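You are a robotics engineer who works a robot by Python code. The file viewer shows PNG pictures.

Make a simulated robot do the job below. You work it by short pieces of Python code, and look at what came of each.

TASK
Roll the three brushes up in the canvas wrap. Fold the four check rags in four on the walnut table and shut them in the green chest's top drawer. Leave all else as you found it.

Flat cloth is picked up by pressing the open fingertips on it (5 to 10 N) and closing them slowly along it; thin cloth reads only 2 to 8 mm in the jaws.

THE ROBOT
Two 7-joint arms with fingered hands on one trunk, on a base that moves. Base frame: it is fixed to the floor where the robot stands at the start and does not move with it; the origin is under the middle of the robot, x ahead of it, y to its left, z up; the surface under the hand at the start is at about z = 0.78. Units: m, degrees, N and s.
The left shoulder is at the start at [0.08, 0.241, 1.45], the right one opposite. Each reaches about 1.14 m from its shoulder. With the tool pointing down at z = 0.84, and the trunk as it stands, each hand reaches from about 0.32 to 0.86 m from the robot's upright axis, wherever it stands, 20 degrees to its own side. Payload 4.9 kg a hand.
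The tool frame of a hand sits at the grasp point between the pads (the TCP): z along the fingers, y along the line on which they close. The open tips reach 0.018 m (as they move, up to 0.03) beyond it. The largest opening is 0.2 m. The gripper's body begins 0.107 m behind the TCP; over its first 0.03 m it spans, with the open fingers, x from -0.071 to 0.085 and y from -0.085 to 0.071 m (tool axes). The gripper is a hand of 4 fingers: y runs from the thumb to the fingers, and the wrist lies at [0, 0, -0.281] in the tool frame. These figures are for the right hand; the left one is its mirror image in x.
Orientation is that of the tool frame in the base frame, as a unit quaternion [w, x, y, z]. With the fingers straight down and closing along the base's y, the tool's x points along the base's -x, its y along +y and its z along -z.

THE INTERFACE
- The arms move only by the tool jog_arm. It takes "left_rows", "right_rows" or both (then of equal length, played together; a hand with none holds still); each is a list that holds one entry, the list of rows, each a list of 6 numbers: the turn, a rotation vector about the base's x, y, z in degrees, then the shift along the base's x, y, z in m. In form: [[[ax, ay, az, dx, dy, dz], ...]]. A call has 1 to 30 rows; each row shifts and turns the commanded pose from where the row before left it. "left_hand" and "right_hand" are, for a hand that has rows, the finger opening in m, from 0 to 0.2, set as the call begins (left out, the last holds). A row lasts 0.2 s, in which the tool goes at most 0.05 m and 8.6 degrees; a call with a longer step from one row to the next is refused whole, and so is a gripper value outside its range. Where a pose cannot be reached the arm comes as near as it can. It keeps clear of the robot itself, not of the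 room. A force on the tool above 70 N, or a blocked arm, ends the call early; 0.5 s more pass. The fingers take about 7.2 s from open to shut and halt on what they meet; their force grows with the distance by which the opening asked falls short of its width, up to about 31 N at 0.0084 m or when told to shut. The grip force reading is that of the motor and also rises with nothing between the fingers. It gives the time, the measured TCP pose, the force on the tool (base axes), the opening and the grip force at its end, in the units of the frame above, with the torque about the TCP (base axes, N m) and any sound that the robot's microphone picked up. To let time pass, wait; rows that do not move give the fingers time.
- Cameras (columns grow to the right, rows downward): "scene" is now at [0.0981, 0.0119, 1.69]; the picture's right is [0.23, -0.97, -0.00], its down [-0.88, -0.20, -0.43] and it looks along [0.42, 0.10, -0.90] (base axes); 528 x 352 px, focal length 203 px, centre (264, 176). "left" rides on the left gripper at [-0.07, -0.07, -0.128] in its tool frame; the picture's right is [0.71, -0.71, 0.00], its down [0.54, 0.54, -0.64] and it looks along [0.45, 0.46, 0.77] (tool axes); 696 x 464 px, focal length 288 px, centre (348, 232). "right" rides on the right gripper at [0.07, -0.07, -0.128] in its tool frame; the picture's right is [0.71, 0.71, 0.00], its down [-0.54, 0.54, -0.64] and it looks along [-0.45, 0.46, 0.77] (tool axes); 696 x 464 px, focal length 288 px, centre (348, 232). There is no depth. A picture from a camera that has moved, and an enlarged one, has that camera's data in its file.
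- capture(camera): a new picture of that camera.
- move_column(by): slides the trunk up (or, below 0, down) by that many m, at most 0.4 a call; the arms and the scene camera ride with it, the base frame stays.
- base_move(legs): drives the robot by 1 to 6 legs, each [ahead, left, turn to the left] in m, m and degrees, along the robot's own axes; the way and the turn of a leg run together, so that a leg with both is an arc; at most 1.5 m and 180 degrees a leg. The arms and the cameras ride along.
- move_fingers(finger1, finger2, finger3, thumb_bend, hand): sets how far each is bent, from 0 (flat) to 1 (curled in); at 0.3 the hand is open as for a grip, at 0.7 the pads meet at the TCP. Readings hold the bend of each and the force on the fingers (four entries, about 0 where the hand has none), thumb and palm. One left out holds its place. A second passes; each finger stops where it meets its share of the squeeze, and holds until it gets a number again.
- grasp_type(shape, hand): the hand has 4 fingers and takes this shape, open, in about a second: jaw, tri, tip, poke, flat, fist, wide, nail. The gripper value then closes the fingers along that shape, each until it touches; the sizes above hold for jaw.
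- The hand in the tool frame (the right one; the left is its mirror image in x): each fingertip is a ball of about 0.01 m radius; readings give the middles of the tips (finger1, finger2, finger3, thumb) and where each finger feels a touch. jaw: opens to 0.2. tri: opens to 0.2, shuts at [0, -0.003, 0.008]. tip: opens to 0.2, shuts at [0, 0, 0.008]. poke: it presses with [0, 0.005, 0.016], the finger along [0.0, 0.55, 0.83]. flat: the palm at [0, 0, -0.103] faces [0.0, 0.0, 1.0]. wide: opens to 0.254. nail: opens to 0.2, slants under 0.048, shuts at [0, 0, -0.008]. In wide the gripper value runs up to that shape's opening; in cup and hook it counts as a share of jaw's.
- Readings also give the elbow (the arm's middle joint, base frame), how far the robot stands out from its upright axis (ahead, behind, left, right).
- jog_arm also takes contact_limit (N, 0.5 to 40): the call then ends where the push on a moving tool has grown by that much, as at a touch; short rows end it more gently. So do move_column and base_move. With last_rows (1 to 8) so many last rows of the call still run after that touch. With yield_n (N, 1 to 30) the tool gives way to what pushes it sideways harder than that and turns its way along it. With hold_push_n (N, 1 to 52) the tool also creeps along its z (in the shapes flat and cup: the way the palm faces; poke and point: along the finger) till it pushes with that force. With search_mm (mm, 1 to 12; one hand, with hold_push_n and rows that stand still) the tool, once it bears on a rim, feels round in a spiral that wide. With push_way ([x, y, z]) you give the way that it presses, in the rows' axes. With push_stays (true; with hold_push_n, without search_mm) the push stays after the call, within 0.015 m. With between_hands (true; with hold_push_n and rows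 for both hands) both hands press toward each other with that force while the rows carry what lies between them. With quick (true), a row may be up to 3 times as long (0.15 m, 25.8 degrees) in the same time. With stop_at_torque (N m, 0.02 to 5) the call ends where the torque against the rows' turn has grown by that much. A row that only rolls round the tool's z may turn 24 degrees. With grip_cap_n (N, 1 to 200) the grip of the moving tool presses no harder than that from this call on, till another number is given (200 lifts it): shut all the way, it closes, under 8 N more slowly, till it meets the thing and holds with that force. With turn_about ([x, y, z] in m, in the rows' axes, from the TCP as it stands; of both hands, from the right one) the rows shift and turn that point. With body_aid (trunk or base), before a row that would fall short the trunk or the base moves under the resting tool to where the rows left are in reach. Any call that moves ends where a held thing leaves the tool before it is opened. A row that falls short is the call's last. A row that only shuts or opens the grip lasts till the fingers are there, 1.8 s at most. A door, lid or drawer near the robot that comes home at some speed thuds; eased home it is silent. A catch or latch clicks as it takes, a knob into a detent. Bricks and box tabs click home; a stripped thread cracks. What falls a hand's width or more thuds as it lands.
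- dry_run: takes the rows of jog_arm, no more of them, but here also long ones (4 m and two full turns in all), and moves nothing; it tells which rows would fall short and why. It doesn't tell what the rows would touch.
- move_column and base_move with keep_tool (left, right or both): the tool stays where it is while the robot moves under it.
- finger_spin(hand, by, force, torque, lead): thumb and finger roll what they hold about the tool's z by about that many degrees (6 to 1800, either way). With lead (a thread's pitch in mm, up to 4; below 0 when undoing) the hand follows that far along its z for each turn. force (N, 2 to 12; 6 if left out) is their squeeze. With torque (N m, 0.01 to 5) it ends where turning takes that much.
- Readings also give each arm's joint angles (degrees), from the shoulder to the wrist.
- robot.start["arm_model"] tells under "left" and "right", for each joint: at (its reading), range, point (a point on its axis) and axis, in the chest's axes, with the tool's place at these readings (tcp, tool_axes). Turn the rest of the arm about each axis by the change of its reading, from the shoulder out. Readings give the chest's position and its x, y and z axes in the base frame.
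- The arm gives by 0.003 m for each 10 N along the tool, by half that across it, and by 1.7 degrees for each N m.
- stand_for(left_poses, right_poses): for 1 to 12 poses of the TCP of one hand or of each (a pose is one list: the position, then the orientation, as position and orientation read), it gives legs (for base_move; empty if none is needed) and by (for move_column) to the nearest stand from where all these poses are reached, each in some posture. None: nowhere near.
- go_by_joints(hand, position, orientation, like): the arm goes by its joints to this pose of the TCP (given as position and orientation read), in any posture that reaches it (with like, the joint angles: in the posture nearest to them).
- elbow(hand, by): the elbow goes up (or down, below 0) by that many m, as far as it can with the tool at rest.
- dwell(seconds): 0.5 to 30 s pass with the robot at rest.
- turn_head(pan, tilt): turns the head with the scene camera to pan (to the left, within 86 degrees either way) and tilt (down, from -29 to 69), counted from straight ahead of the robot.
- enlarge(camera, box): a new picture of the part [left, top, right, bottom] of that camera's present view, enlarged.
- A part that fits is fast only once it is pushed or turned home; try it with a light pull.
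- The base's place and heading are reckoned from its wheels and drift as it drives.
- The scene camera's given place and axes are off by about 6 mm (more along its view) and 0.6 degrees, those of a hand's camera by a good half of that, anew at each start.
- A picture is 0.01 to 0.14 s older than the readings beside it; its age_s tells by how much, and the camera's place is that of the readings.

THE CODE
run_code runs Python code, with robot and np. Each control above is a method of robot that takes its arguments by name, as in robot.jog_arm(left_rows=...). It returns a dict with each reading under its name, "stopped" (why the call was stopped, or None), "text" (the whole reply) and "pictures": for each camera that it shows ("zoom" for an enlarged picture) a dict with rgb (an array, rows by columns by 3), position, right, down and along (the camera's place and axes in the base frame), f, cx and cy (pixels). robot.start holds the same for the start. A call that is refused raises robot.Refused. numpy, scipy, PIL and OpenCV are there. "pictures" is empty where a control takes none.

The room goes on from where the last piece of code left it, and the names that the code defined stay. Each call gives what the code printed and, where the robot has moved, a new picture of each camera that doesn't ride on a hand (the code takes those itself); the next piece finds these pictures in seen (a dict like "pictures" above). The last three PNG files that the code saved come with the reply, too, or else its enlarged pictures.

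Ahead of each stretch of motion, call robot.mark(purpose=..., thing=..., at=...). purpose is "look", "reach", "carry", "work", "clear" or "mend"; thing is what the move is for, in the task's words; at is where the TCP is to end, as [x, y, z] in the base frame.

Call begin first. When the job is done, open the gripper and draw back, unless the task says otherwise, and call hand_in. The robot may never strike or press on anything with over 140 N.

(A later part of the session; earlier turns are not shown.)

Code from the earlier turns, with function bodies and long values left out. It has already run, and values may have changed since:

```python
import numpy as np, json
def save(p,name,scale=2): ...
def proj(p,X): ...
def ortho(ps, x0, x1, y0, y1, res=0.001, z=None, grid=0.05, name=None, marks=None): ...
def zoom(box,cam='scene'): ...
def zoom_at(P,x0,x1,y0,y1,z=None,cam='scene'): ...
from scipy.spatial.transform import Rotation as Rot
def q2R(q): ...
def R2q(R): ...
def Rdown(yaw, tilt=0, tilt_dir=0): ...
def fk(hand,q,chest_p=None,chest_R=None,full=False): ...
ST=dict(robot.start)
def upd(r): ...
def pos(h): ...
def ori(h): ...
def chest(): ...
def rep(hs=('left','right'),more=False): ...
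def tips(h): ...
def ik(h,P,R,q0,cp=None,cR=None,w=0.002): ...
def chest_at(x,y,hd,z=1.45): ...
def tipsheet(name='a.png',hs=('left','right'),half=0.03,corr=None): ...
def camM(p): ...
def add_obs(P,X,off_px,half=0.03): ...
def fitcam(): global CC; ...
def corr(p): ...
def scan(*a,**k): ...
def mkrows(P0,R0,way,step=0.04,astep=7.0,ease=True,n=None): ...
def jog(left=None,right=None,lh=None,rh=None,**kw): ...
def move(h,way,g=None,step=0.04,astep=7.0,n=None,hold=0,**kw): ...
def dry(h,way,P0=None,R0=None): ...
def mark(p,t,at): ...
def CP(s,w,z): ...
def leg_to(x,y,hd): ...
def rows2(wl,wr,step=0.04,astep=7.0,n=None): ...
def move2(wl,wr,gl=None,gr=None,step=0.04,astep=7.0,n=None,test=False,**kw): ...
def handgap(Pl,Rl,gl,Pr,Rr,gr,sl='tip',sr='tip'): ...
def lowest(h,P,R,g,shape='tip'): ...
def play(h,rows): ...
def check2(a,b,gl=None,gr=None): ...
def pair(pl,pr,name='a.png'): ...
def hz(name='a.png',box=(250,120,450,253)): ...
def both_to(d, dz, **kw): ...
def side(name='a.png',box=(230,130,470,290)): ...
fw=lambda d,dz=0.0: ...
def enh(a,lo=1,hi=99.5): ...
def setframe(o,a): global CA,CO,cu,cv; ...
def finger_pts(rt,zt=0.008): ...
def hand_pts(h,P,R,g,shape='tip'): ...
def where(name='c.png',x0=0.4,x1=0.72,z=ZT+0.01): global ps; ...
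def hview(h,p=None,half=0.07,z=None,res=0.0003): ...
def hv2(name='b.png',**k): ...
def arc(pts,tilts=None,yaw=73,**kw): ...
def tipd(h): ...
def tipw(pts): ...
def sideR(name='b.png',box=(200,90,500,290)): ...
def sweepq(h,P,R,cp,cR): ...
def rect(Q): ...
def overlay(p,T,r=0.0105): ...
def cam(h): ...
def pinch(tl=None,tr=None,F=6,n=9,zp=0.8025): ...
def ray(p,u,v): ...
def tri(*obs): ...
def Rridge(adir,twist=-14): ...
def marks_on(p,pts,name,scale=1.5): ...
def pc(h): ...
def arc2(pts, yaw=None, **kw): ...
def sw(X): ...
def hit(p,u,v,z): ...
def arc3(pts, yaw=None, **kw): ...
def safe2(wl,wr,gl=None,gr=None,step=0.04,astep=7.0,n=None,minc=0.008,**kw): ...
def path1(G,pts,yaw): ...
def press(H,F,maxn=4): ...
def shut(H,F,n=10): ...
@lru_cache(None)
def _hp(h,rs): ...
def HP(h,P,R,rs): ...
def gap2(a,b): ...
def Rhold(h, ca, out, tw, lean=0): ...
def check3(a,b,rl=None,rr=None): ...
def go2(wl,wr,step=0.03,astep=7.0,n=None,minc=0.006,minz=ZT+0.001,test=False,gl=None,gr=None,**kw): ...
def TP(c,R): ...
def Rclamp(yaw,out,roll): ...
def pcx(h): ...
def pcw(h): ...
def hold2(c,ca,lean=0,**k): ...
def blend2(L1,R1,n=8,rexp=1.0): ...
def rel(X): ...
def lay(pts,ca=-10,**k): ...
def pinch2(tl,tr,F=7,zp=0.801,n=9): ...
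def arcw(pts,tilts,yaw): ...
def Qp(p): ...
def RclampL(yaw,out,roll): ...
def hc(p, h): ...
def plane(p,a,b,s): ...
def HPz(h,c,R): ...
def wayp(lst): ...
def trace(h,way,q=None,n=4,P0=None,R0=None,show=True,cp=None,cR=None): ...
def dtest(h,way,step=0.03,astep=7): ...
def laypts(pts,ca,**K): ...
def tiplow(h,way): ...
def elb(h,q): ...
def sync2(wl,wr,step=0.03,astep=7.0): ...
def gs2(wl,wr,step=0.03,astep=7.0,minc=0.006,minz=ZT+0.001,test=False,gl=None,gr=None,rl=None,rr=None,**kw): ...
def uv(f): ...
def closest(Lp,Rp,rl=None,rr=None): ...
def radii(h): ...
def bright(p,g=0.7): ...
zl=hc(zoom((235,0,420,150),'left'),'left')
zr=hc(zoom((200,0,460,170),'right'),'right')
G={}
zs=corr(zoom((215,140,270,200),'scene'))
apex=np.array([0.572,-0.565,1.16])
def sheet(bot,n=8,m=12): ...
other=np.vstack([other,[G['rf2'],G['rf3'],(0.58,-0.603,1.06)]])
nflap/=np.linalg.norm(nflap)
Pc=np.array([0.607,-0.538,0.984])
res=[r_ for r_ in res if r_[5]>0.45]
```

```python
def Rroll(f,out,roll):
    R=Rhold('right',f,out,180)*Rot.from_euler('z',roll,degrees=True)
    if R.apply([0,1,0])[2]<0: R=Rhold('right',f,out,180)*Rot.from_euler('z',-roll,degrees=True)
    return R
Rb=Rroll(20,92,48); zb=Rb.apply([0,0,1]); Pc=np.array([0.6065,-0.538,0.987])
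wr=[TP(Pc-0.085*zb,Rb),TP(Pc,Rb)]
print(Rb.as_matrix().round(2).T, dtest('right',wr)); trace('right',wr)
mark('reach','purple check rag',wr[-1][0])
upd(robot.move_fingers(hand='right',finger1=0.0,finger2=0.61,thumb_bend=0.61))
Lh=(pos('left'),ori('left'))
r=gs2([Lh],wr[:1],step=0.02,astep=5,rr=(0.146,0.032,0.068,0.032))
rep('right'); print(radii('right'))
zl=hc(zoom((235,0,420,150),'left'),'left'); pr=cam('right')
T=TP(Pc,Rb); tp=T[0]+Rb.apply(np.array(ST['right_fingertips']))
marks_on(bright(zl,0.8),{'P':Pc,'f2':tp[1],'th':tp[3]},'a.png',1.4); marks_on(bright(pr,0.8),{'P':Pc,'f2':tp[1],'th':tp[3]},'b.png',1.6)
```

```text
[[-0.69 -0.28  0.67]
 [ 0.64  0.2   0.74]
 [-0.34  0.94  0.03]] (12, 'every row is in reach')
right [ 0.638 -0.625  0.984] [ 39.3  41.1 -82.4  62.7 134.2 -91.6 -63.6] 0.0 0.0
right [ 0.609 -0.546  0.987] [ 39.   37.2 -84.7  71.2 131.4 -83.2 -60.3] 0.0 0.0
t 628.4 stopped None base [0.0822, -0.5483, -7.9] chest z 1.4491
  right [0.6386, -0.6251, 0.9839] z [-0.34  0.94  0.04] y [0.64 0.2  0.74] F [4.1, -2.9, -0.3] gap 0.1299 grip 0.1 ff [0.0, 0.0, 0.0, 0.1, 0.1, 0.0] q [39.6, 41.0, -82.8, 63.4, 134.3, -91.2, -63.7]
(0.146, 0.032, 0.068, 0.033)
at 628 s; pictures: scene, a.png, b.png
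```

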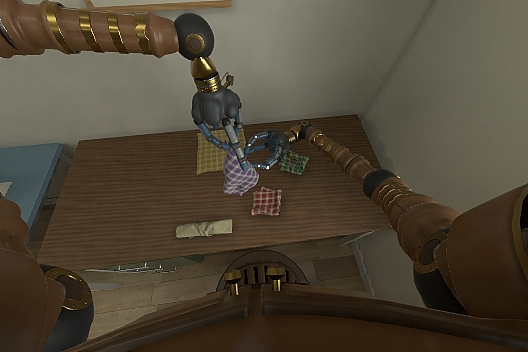

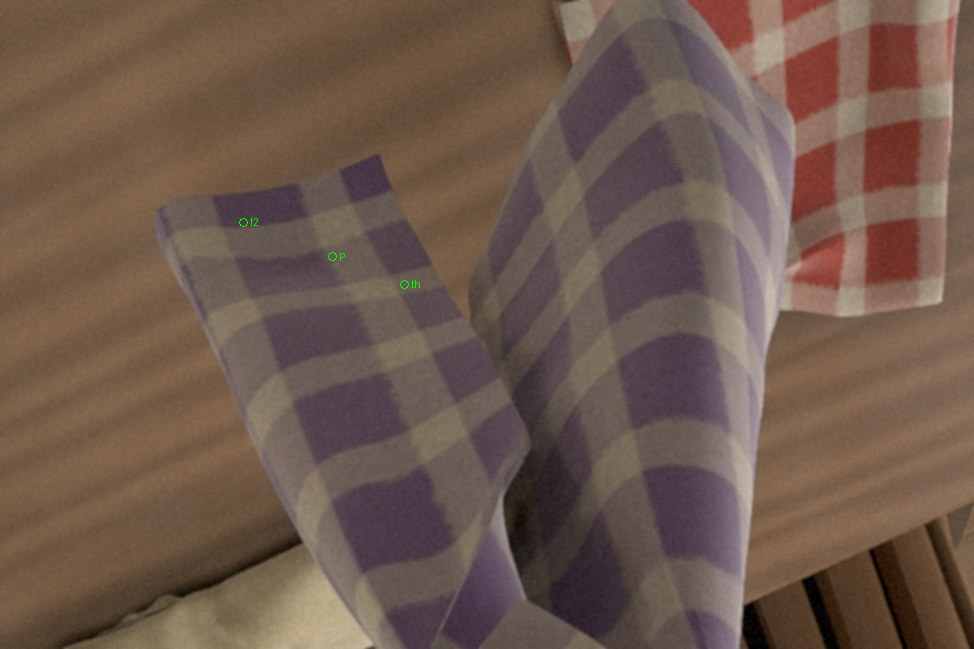

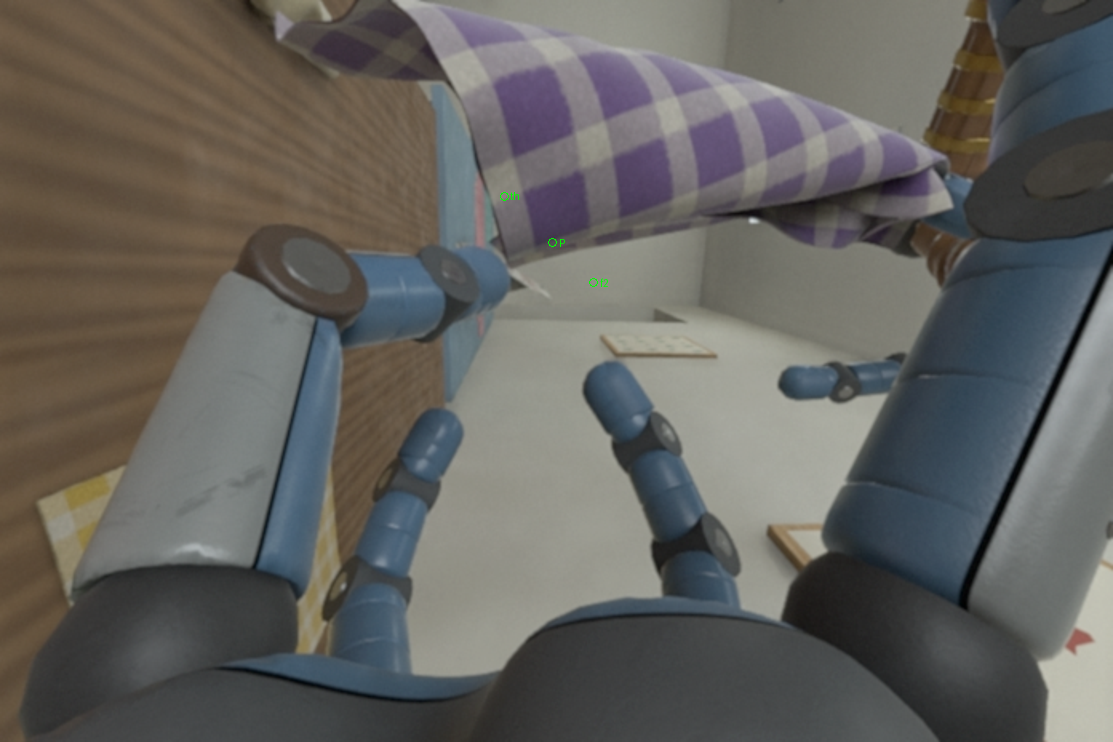

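```python
r=gs2([Lh],wr[1:],step=0.016,astep=5)
rep('right')
zl=hc(zoom((235,0,420,150),'left'),'left'); zr=hc(zoom((220,40,520,300),'right'),'right')
marks_on(bright(zl,0.8),{'P':pcw('right')},'a.png',1.4); marks_on(bright(zr,0.7),{'P':pcw('right')},'b.png',1.6)
```

```text
t 630.3 stopped None base [0.0822, -0.5483, -7.9] chest z 1.4483
  right [0.6092, -0.5456, 0.9876] z [-0.34  0.94  0.03] y [0.64 0.2  0.74] F [3.2, -3.2, -1.5] gap 0.1299 grip 0.1 ff [0.1, 0.1, 0.0, 0.0, 0.0, 0.1] q [40.0, 36.8, -85.1, 72.7, 130.7, -82.5, -59.2]
at 630 s; pictures: scene, a.png, b.png
```

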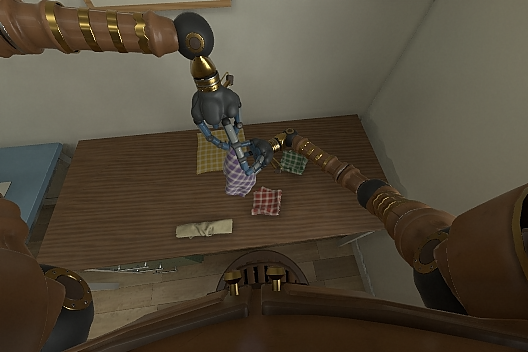

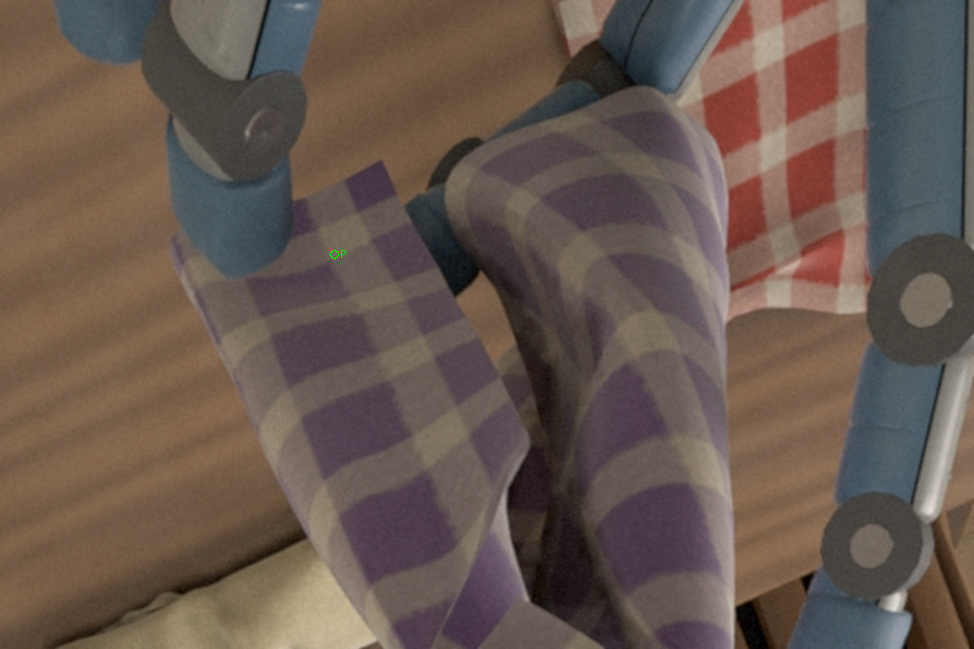

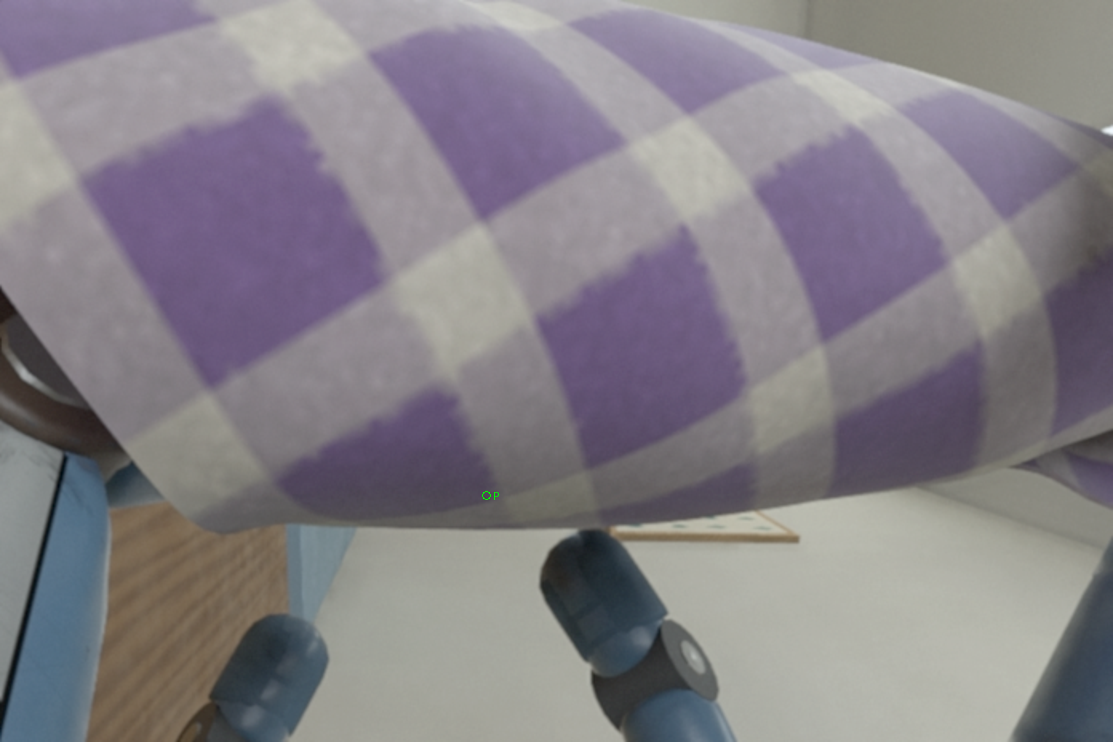

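```python
upd(robot.move_fingers(hand='right',finger2=0.76,thumb_bend=0.76))
rep('right',True); print(tipd('right'))
zl=hc(zoom((235,0,420,150),'left'),'left'); zr=hc(zoom((220,40,520,300),'right'),'right')
marks_on(bright(zl,0.8),{'P':pcw('right')},'a.png',1.4)
```

```text
t 634.1 stopped None base [0.0822, -0.5483, -7.9] chest z 1.4483
  right [0.6091, -0.5458, 0.9876] z [-0.34  0.94  0.03] y [0.64 0.2  0.74] F [3.3, -3.1, -1.5] gap 0.1259 grip 0.0 ff [0.0, 0.1, 0.0, 0.0, 0.0, 0.1] q [40.0, 36.8, -85.1, 72.6, 130.7, -82.5, -59.2]
    tips [[0.1401, 0.0005, -0.01], [-0.0007, 0.0134, 0.0076], [-0.0679, -0.0001, 0.0077], [0.0003, -0.003, 0.0043]] bend [0.01, 0.69, 0.47, 0.72] T [-0.03, -0.17, 0.57] elbow [0.334, -0.973, 1.0919]
0.0168
at 634 s; pictures: scene, a.png
```

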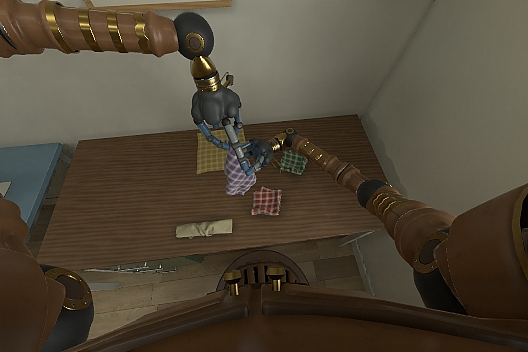

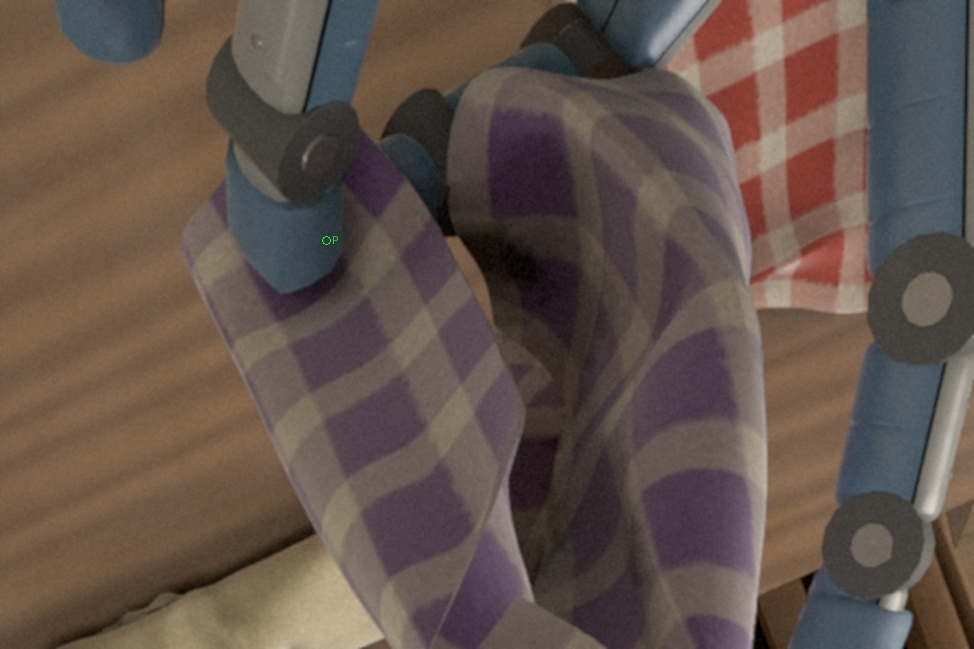

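```python
OL,OR=pcx('left'),pcx('right'); print(pcw('left'),pcw('right'),np.linalg.norm(pcw('left')-pcw('right')))
def polar(cl,az,el,d): return np.array(cl)+d*np.array([np.cos(np.radians(el))*np.cos(np.radians(az)),np.cos(np.radians(el))*np.sin(np.radians(az)),np.sin(np.radians(el))])
L=[((0.572,-0.55,1.165),Rhold('left',-73,14,0)),((0.56,-0.535,1.15),Rhold('left',-70,10,0)),((0.55,-0.51,1.125),Rdown(27)),((0.54,-0.48,1.10),Rdown(36,8,-35))]
R_=[(polar(L[0][0],5,-64,0.182),Rroll(26,86,25)),(polar(L[1][0],-10,-44,0.179),Rhold('right',36,68,180)),(polar(L[2][0],-25,-22,0.177),Rhold('right',48,45,180)),(polar(L[3][0],-35,0,0.176),Rhold('right',55,26,180))]
wl=[HPz('left',*x) for x in L]; wr=[HPz('right',*x) for x in R_]
for rin in (0.146,0.11,0.08): gs2(wl,wr,test=True,rr=(rin,0.013,0.068,0.003))
trace('left',wl); trace('right',wr)
```

```text
[ 0.57827081 -0.54979311  1.17110693] [ 0.61056695 -0.53908646  0.99150626] 0.18279516211756633
NOT MOVED 17 [ 0.087  0.066  0.043  0.028  0.023  0.025  0.035  0.027  0.013  0.016
  0.022  0.029  0.035  0.027  0.012  0.001 -0.003] 0.9103 every row is in reach

NOT MOVED 17 [0.094 0.079 0.063 0.053 0.049 0.05  0.037 0.023 0.012 0.019 0.029 0.04
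 0.051 0.04  0.03  0.023 0.021] 0.9103 every row is in reach

NOT MOVED 17 [0.1   0.088 0.077 0.071 0.068 0.056 0.044 0.034 0.029 0.035 0.043 0.054
 0.064 0.057 0.047 0.042 0.041] 0.9103 every row is in reach

left [ 0.575 -0.551  1.173] [  39.   101.1  -97.6  120.9  109.7  -74.7 -167.9] 0.0 0.0
left [ 0.563 -0.536  1.159] [  40.6  102.4  -99.4  126.3  104.4  -71.8 -160.8] 0.0 0.0
left [ 0.552 -0.511  1.134] [  40.2  105.4 -103.6  134.5   91.8  -69.7 -142.9] 0.0 0.0
left [ 0.541 -0.48   1.109] [  47.1  103.1 -107.2  143.1   76.1  -66.5 -128. ] 0.0 0.0
right [ 0.65  -0.551  1.   ] [ 29.2  47.5 -84.7  62.7 136.1 -86.2 -39.3] 0.0 0.0
right [ 0.686 -0.565  1.028] [ 22.8  62.7 -90.4  61.5 133.8 -87.2 -13. ] 0.0 0.0
right [ 0.698 -0.586  1.063] [ 20.8  75.6 -94.5  70.7 122.7 -86.8  -9.5] 0.0 0.0
right [ 0.683 -0.587  1.105] [ 21.8  85.8 -96.7  87.1 112.3 -82.4  -0.4] 0.0 0.0
at 638 s; pictures: scene
```

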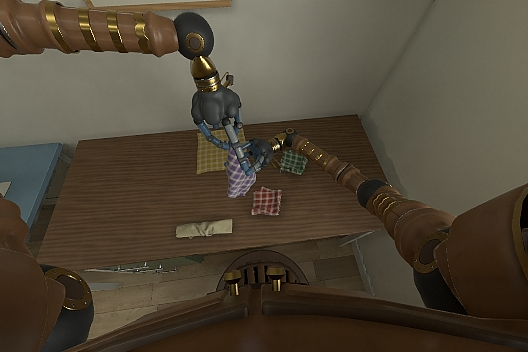

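```python
L=[((0.576,-0.55,1.167),Rhold('left',-73,14,0)),((0.572,-0.535,1.15),Rhold('left',-70,10,0))]
R_=[(polar(L[0][0],0,-68,0.182),Rroll(24,99,24)),(polar(L[1][0],-10,-46,0.179),Rhold('right',34,76,180))]
wl=[HPz('left',*x) for x in L]; wr=[HPz('right',*x) for x in R_]
mark('work','purple check rag',wr[-1][0])
r=gs2(wl,wr,step=0.018,astep=5)
upd(robot.move_fingers(hand='right',finger1=0.36))
rep(); print(tipd('left'),tipd('right'))
pl,pr=cam('left'),cam('right'); pair(pl,pr,'a.png'); zs=corr(zoom((195,120,300,215),'scene')); save(bright(zs,0.8),'b.png',2)
```

```text
t 642.1 stopped None base [0.0822, -0.5483, -7.9] chest z 1.449
  left [0.5748, -0.5355, 1.158] z [-0.16 -0.06 -0.98] y [-0.34  0.94 -0.  ] F [0.9, -2.5, 1.1] gap 0.0 grip 30.2 ff [0.0, 0.1, 0.1, 0.1, 0.0, 0.0] q [41.1, 101.9, -99.0, 125.6, 104.1, -72.3, -161.7]
  right [0.6935, -0.5635, 1.0226] z [-0.54  0.8  -0.24] y [0.83 0.56 0.  ] F [0.4, -1.1, -0.3] gap 0.0831 grip 0.0 ff [0.0, 0.0, 0.0, 0.1, 0.0, 0.0] q [20.8, 58.0, -85.0, 54.9, 135.5, -91.7, -15.5]
0.018 0.0166
at 642 s; pictures: scene, a.png, b.png
```

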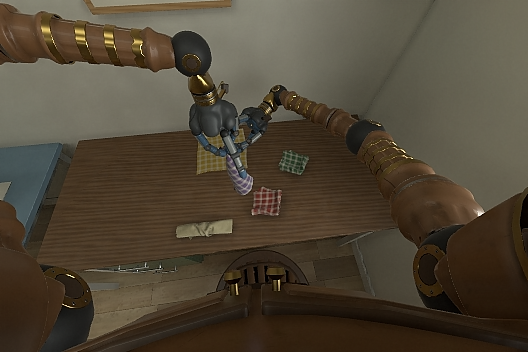

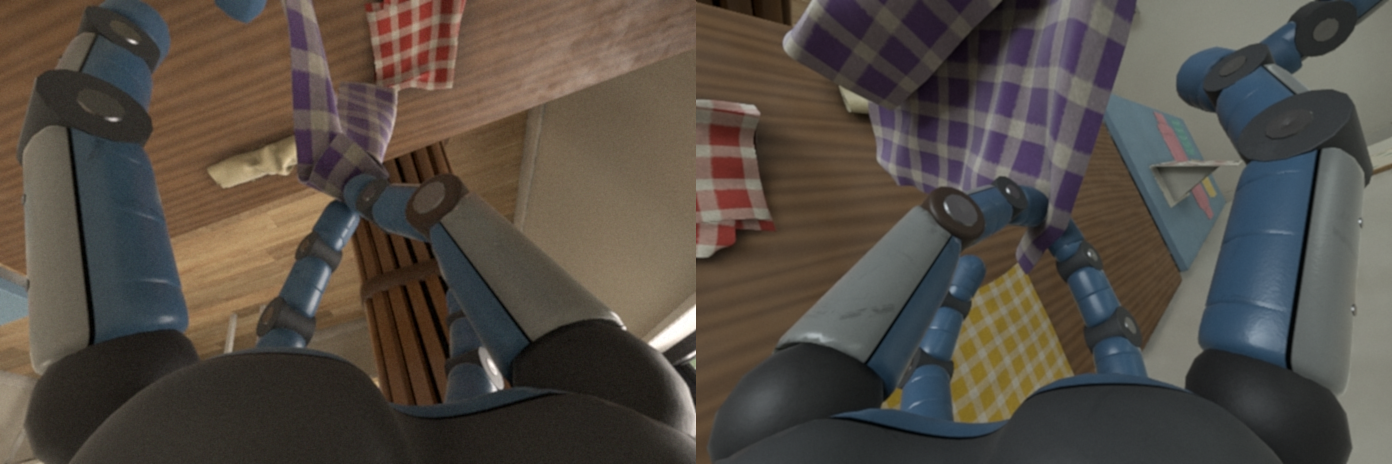

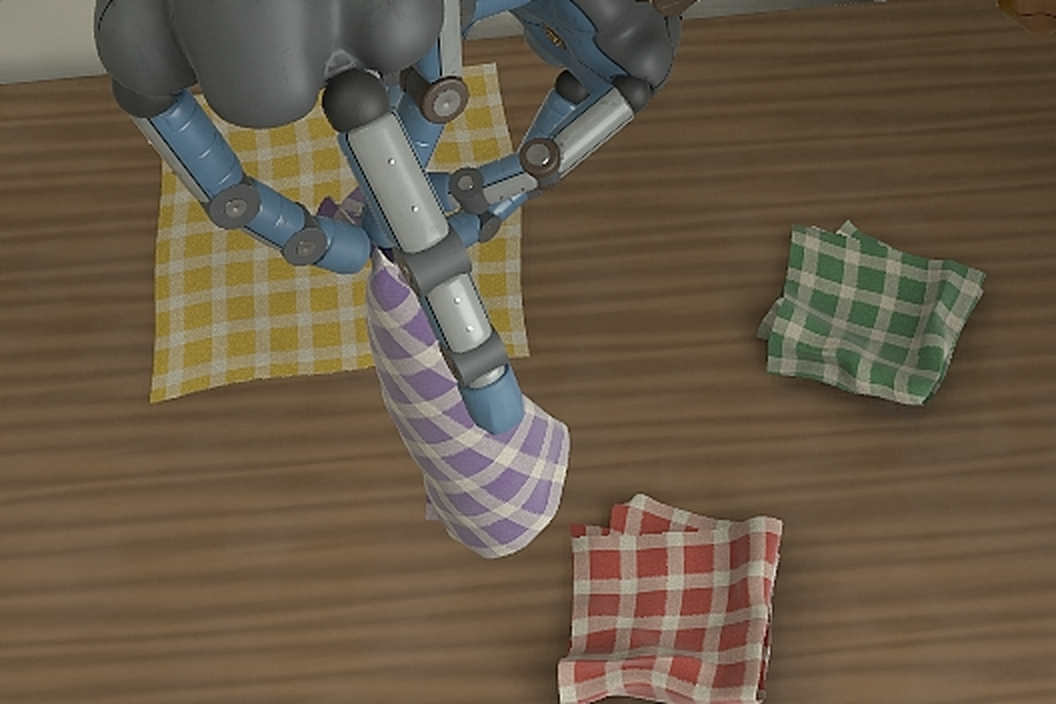

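```python
L=[((0.57,-0.505,1.125),Rdown(25)),((0.57,-0.47,1.10),Rdown(30,8,-35))]
R_=[(polar(L[0][0],-22,-22,0.178),Rhold('right',48,48,180)),(polar(L[1][0],-33,0,0.178),Rhold('right',55,26,180))]
wl=[HPz('left',*x) for x in L]; wr=[HPz('right',*x) for x in R_]
mark('work','purple check rag',wr[-1][0])
r=gs2(wl,wr,step=0.02,astep=6)
rep(); print(tipd('left'),tipd('right'),radii('right'))
pl,pr=cam('left'),cam('right'); pair(pl,pr,'a.png'); zs=corr(zoom((175,110,280,215),'scene')); save(bright(zs,0.8),'b.png',2)
```

```text
t 646.0 stopped None base [0.0822, -0.5483, -7.9] chest z 1.4494
  left [0.5708, -0.4693, 1.1099] z [ 0.11 -0.07 -0.99] y [-0.49  0.86 -0.12] F [0.7, -1.2, -1.0] gap 0.0 grip 31.6 ff [0.0, 0.0, 0.0, 0.0, 0.1, 0.0] q [49.0, 104.3, -107.4, 140.4, 77.8, -64.9, -138.8]
  right [0.7177, -0.5719, 1.105] z [-0.36  0.25 -0.9 ] y [ 0.58  0.82 -0.  ] F [-2.0, -1.2, -1.3] gap 0.0803 grip 0.1 ff [0.1, 0.0, 0.1, 0.0, 0.1, 0.0] q [17.7, 84.4, -94.4, 79.8, 111.3, -85.2, -2.6]
0.018 0.0174 (0.095, 0.013, 0.068, 0.005)
at 646 s; pictures: scene, a.png, b.png
```

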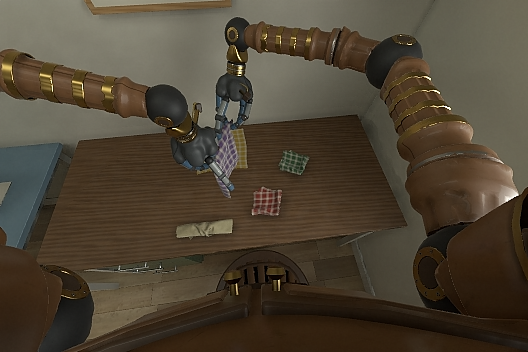

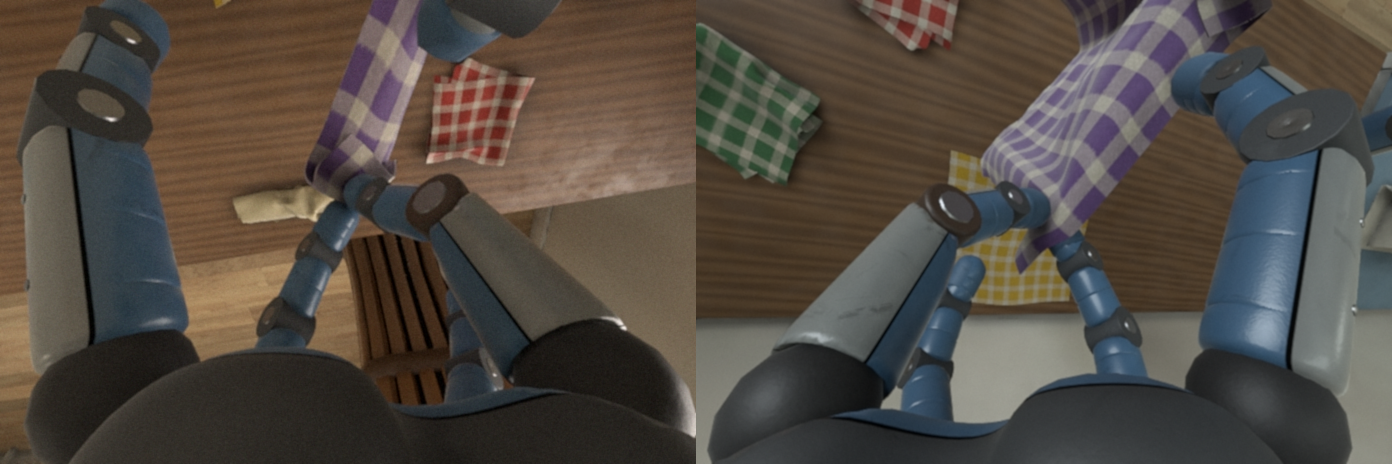

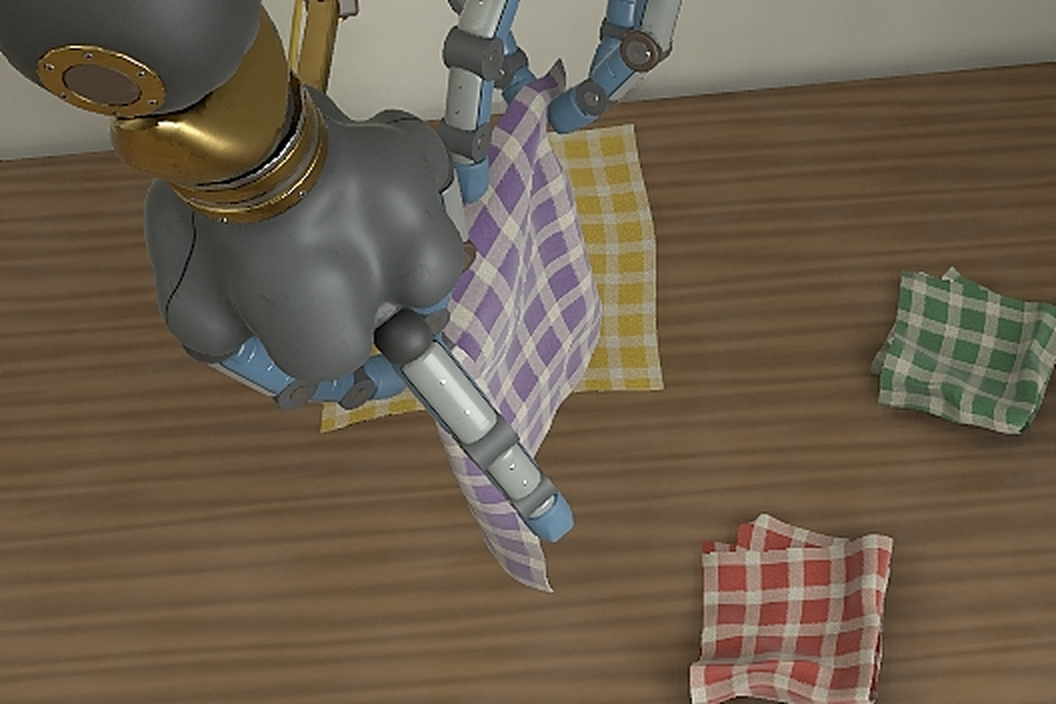

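```python
zl=hc(zoom((270,0,480,220),'left'),'left'); zr=hc(zoom((260,0,600,280),'right'),'right'); zs=corr(zoom((200,118,260,202),'scene'))
save(bright(zl,0.8),'a.png',1.6); save(bright(zr,0.8),'b.png',1.6)
marks_on(bright(zs,0.8),{'L':pcw('left'),'R':pcw('right'),'Lb':pcw('left')-[0,0,0.23],'Rb':pcw('right')-[0,0,0.23]},'c.png',2)
```

```text
at 648 s; pictures: a.png, b.png, c.png
```

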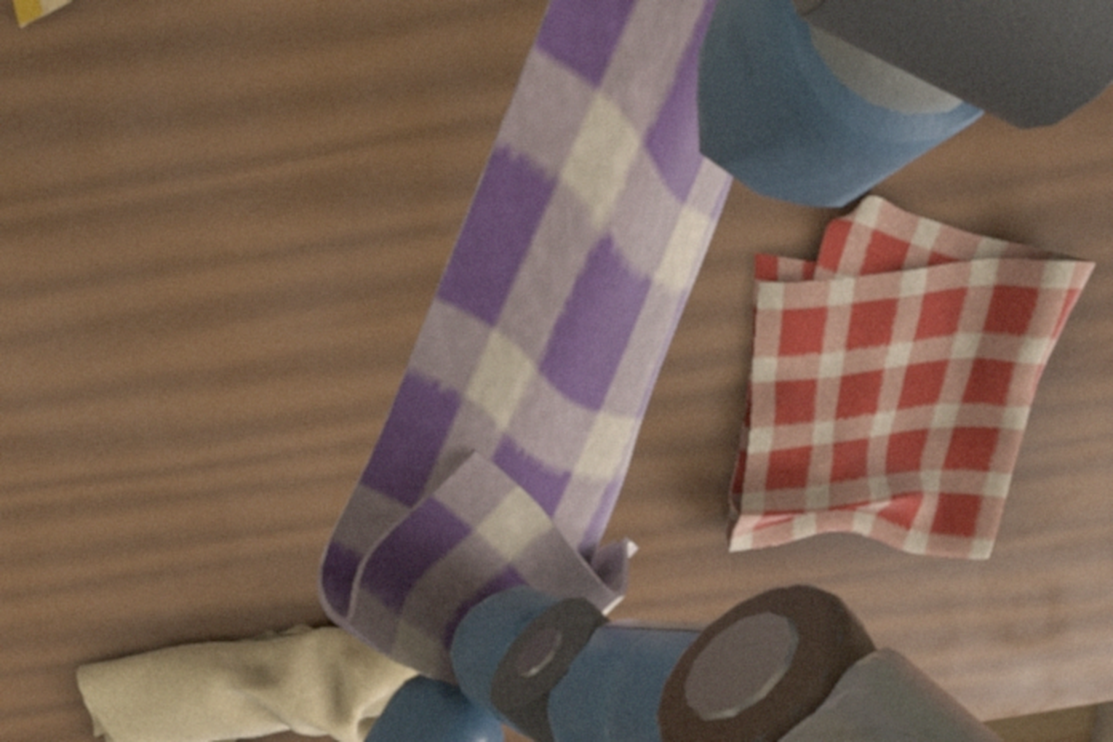

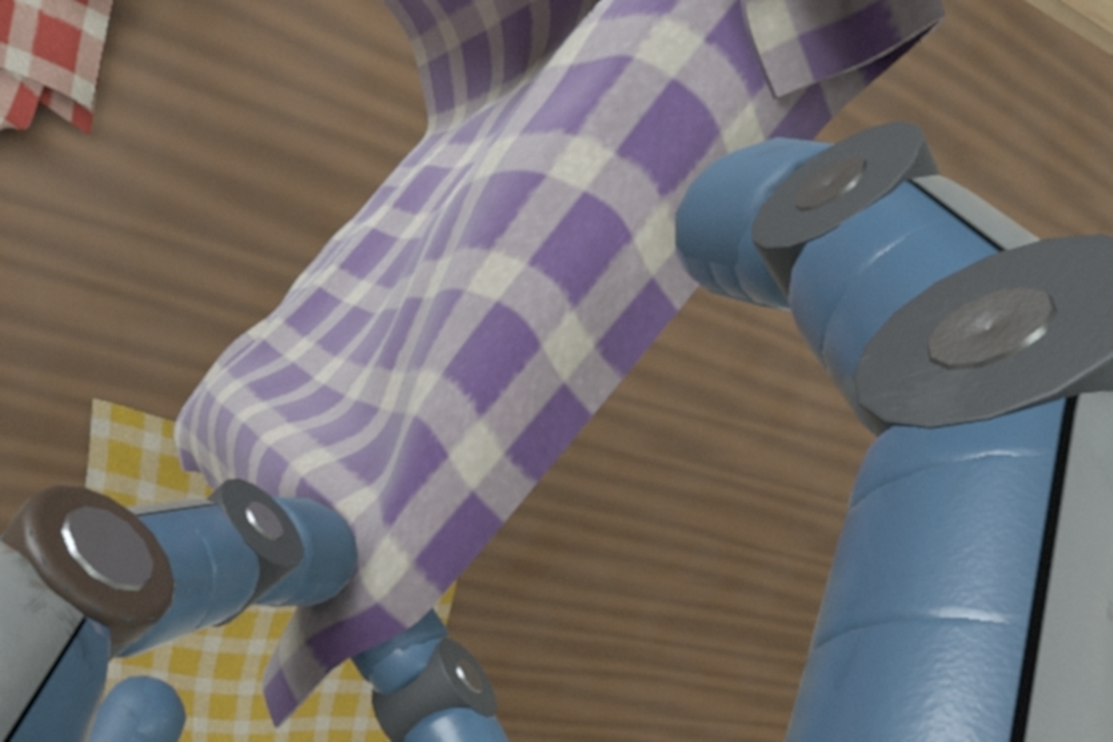

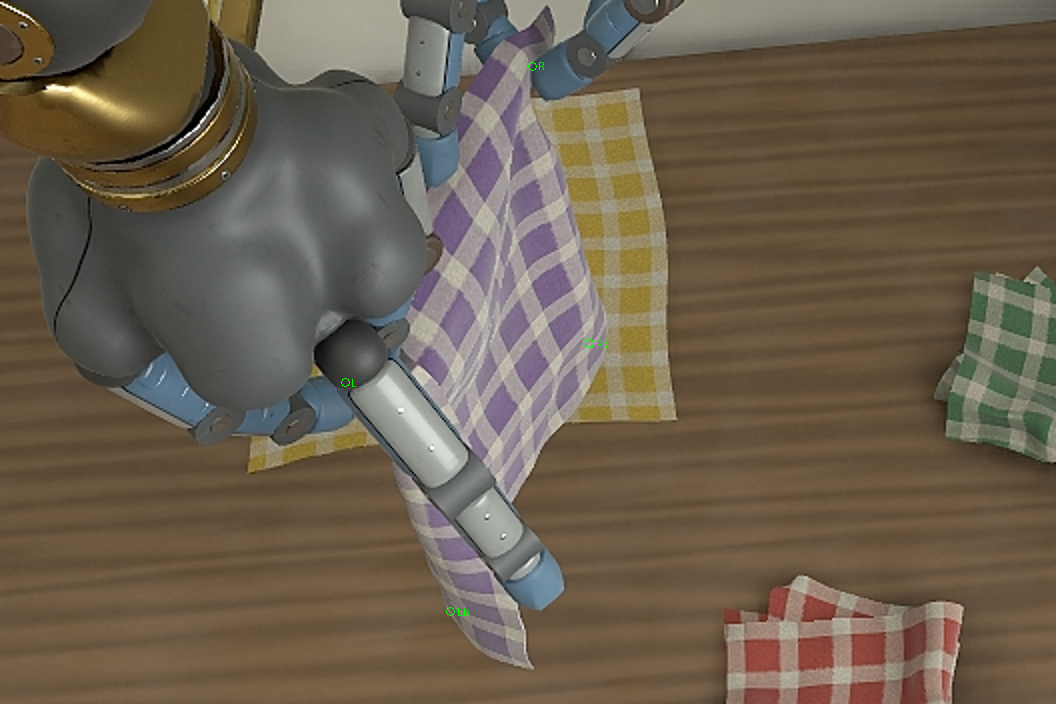

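```python
print(ST['stands out'],ST['chest position'])
OL,OR=pcx('left'),pcx('right')
K=dict(d=0.18,ol=14,orr=16,tl=195,tr=196)
L1,R1=hold2((0.675,-0.44,1.075),85,0,**K)
wl,wr=blend2(L1,R1,4); gs2(wl,wr,test=True); ql=trace('left',wl[-1:]); qr=trace('right',wr[-1:])
S2=(0.112,-0.30,-5.7)
def chest_at(S,z):
    cp,cR=chest(); bx,by,bh=ST['robot x, y, heading']; Rz=Rot.from_euler('z',S[2]-bh,degrees=True).as_matrix()
    p=Rz@(cp-[bx,by,0])+[S[0],S[1],0]; p[2]=z; return p,Rz@cR
setframe((0.685,-0.15),85)
pts=[(0,1.02,0),(-0.03,0.99,-8),(-0.08,0.945,-10),(-0.13,0.905,-6),(-0.10,0.895,4),(-0.06,0.865,10),(-0.028,0.83,12)]
a,b=laypts(pts,85,**K)
for z in (1.45,1.37):
    cp,cR=chest_at(S2,z); print(z)
    trace('left',a,q=ql,P0=a[0][0],R0=a[0][1],cp=cp,cR=cR); trace('right',b,q=qr,P0=b[0][0],R0=b[0][1],cp=cp,cR=cR)
```

```text
[0.81, 0.3, 0.63, 0.41] [0.0833, -0.5494, 1.4494]
NOT MOVED 9 [0.04  0.039 0.038 0.039 0.042 0.047 0.043 0.037 0.034] 1.0413 every row is in reach

left [ 0.584 -0.433  1.084] [  48.5  106.2 -115.1  142.6   64.4  -64.6 -152.1] 0.0 0.0
right [ 0.767 -0.452  1.08 ] [ -6.5  85.1 -96.   55.2 103.1 -90.5 -47.7] 0.0 0.0
1.45
left [ 0.594 -0.143  1.029] [  50.2  100.9 -123.3  142.7   53.4  -63.9 -152.6] 0.0 0.0
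left [ 0.592 -0.174  0.999] [  37.9   96.4 -125.4  138.4   54.3  -74.2 -146.4] 0.0 0.0
left [ 0.587 -0.224  0.954] [  28.6   89.8 -127.   131.7   53.3  -78.  -142.6] 0.0 0.0
left [ 0.583 -0.274  0.914] [  24.9   84.2 -127.5  126.5   49.5  -75.8 -140.9] 0.0 0.0
left [ 0.586 -0.242  0.904] [  36.6   84.5 -131.5  130.2   40.   -64.5 -143. ] 0.0 0.0
left [ 0.589 -0.201  0.874] [  45.8   83.8 -137.   128.9   32.4  -53.7 -146.2] 0.0 0.0
left [ 0.592 -0.169  0.839] [  50.3   82.3 -141.3  125.3   28.   -47.  -148.4] 0.0 0.0
right [ 0.777 -0.162  1.025] [ -7.8  81.4 -97.5  54.9 101.4 -86.3 -45. ] 0.0 0.0
right [ 0.774 -0.192  0.994] [  1.3  77.8 -96.9  63.8 100.1 -79.1 -47.3] 0.0 0.0
right [ 0.77  -0.242  0.949] [  7.8  74.5 -99.1  67.7  98.1 -75.6 -50.4] 0.0 0.0
right [ 0.766 -0.292  0.91 ] [  10.2   73.2 -102.5   67.5   96.   -75.8  -51.4] 0.0 0.0
right [ 0.768 -0.261  0.9  ] [  -0.9   74.1 -104.1   56.9   95.9  -81.3  -48.3] 0.0 0.0
right [ 0.772 -0.221  0.871] [ -14.7   71.6 -104.    37.8   96.6  -84.3  -52.2] 0.0 0.0
right [ 0.775 -0.189  0.836] [ -30.5   67.5 -101.7   11.    98.9  -84.2  -63.2] 0.0066 1.2
1.37
left [ 0.594 -0.143  1.029] [  53.6  109.8 -112.6  146.4   66.6  -62.6 -156.1] 0.0 0.0
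left [ 0.592 -0.174  0.999] [  39.6  106.4 -117.   142.9   65.8  -72.4 -147.9] 0.0 0.0
left [ 0.587 -0.224  0.954] [  28.9   99.9 -120.7  137.2   63.4  -76.7 -142.3] 0.0 0.0
left [ 0.583 -0.274  0.914] [  24.6   94.  -122.3  132.8   58.7  -75.3 -139.4] 0.0 0.0
left [ 0.586 -0.242  0.904] [  36.9   93.4 -125.3  137.    48.8  -65.1 -142. ] 0.0 0.0
left [ 0.589 -0.201  0.874] [  46.8   91.9 -130.9  136.6   40.3  -55.4 -146.2] 0.0 0.0
left [ 0.592 -0.169  0.839] [  51.8   90.  -135.7  133.8   35.2  -49.4 -149.2] 0.0 0.0
right [ 0.777 -0.162  1.025] [ -6.2  86.7 -95.1  58.8 104.1 -90.8 -42.2] 0.0 0.0
right [ 0.774 -0.192  0.994] [  2.9  83.  -94.1  68.3 102.9 -83.4 -44. ] 0.0 0.0
right [ 0.77  -0.242  0.949] [  9.7  79.6 -96.1  73.3 100.7 -79.8 -46.6] 0.0 0.0
right [ 0.766 -0.292  0.91 ] [ 12.6  78.4 -99.7  74.2  98.4 -80.2 -47.4] 0.0 0.0
right [ 0.768 -0.261  0.9  ] [   2.2   79.7 -101.9   64.7   98.1  -85.6  -44.1] 0.0 0.0
right [ 0.772 -0.221  0.871] [  -9.2   77.7 -103.2   50.2   97.8  -88.5  -45.8] 0.0 0.0
right [ 0.775 -0.189  0.836] [ -19.6   74.5 -103.    33.5   98.1  -88.8  -51.6] 0.0 0.0
at 648 s; pictures: scene
```

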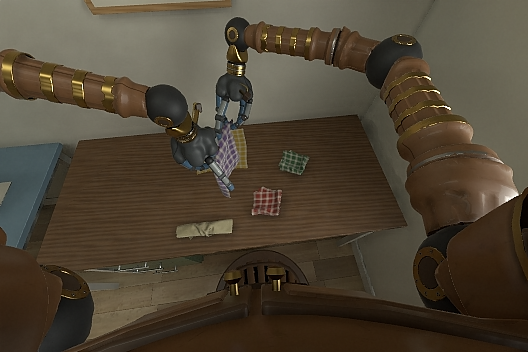

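```python
K=dict(d=0.18,ol=14,orr=16,tl=196,tr=196)
L1,R1=hold2((0.68,-0.535,1.085),70,0,**K)
wl,wr=blend2(L1,R1,4); trace('left',wl[-1:])
mark('work','purple check rag',L1[0])
r=gs2(wl,wr,step=0.02,astep=5)
rep(); print(tipd('left'),tipd('right'))
pl,pr=cam('left'),cam('right'); pair(pl,pr,'a.png'); zs=corr(zoom((195,110,300,215),'scene')); marks_on(bright(zs,0.8),{'L':pcw('left'),'R':pcw('right'),'Lb':pcw('left')-[0,0,0.23],'Rb':pcw('right')-[0,0,0.23]},'b.png',2)
```

```text
left [ 0.594 -0.505  1.094] [  40.6  106.1 -112.6  138.2   68.3  -62.5 -163.1] 0.0 0.0
t 651.2 stopped None base [0.0822, -0.5483, -7.9] chest z 1.4497
  left [0.5942, -0.5055, 1.0936] z [ 0.23 -0.08 -0.97] y [ 0.07  1.   -0.06] F [-1.7, -2.1, 0.7] gap 0.0 grip 30.6 ff [0.1, 0.0, 0.1, 0.0, 0.0, 0.0] q [41.1, 105.7, -112.3, 139.0, 67.8, -63.3, -162.6]
  right [0.7663, -0.5715, 1.0906] z [-0.26  0.09 -0.96] y [0.08 0.99 0.07] F [-2.2, -0.8, -0.7] gap 0.0803 grip 0.1 ff [0.1, 0.0, 0.1, 0.0, 0.0, 0.0] q [11.0, 85.7, -95.3, 72.6, 102.3, -88.2, -32.9]
0.0167 0.0174
at 651 s; pictures: scene, a.png, b.png
```

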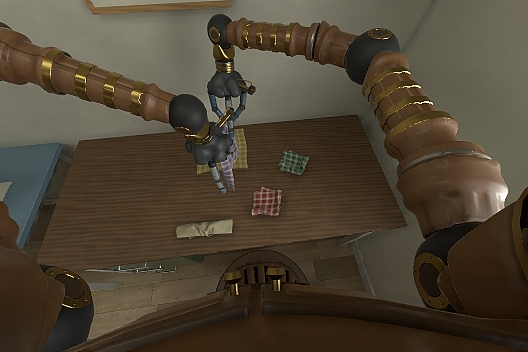

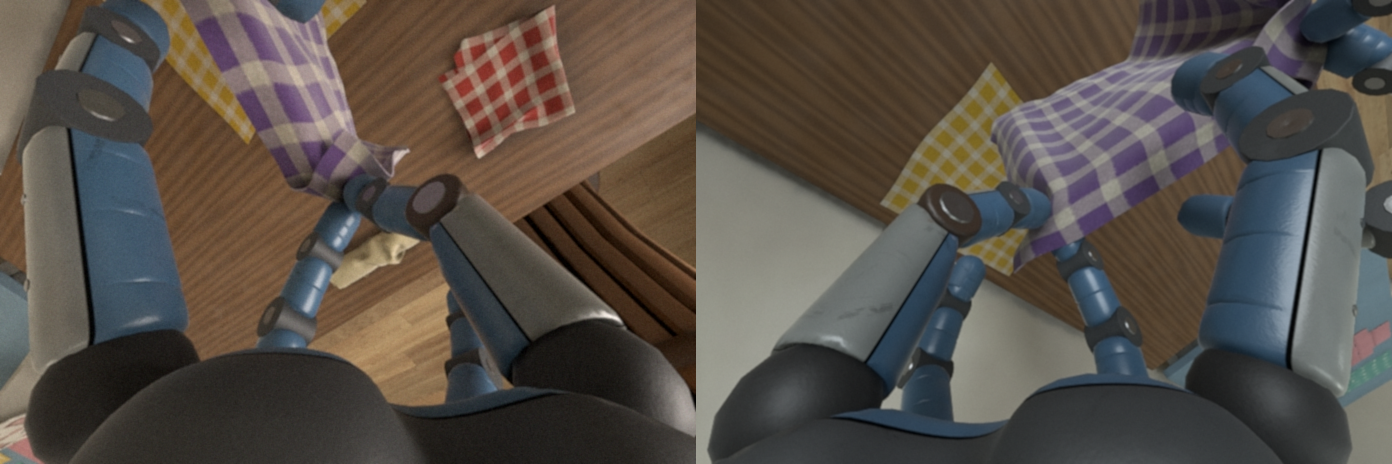

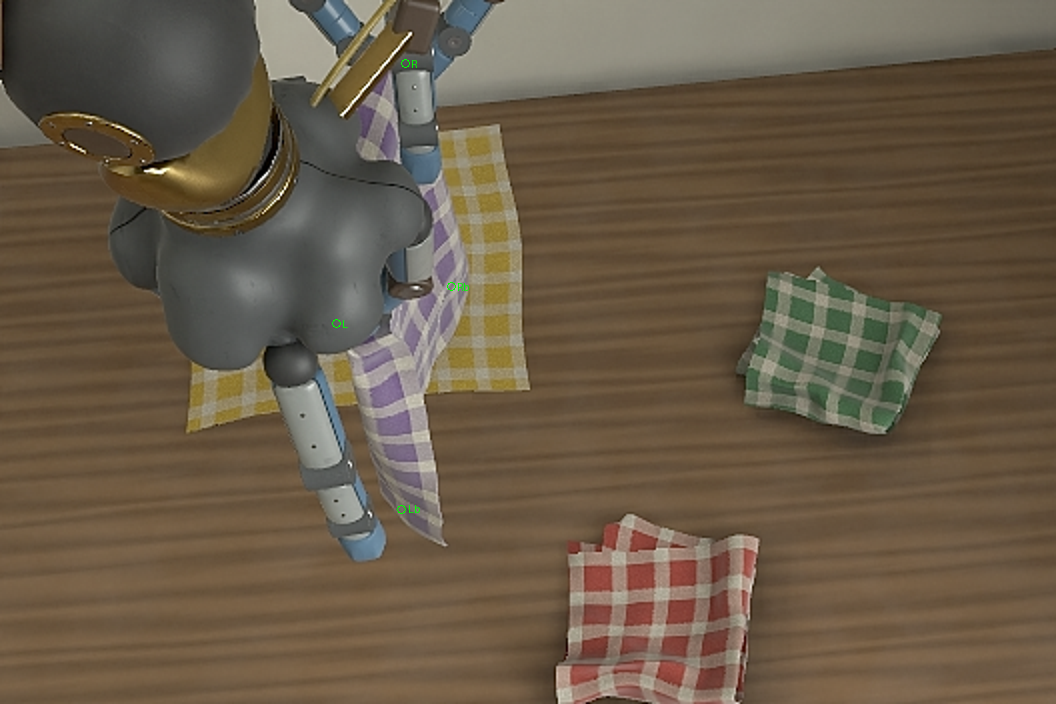

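```python
zl=hc(zoom((250,80,450,230),'left'),'left'); zr=hc(zoom((400,0,660,150),'right'),'right'); zs=corr(zoom((210,150,255,200),'scene'))
pair(bright(zl,0.8),bright(zr,0.8),'a.png'); save(bright(zs,0.8),'b.png',2)
print(ST['left_fingertips'])
```

```text
[[-0.1162, 0.0, 0.0058], [0.0026, 0.009, 0.0094], [0.1161, 0.001, 0.0073], [-0.0003, -0.0074, 0.0091]]
at 651 s; pictures: a.png, b.png
```

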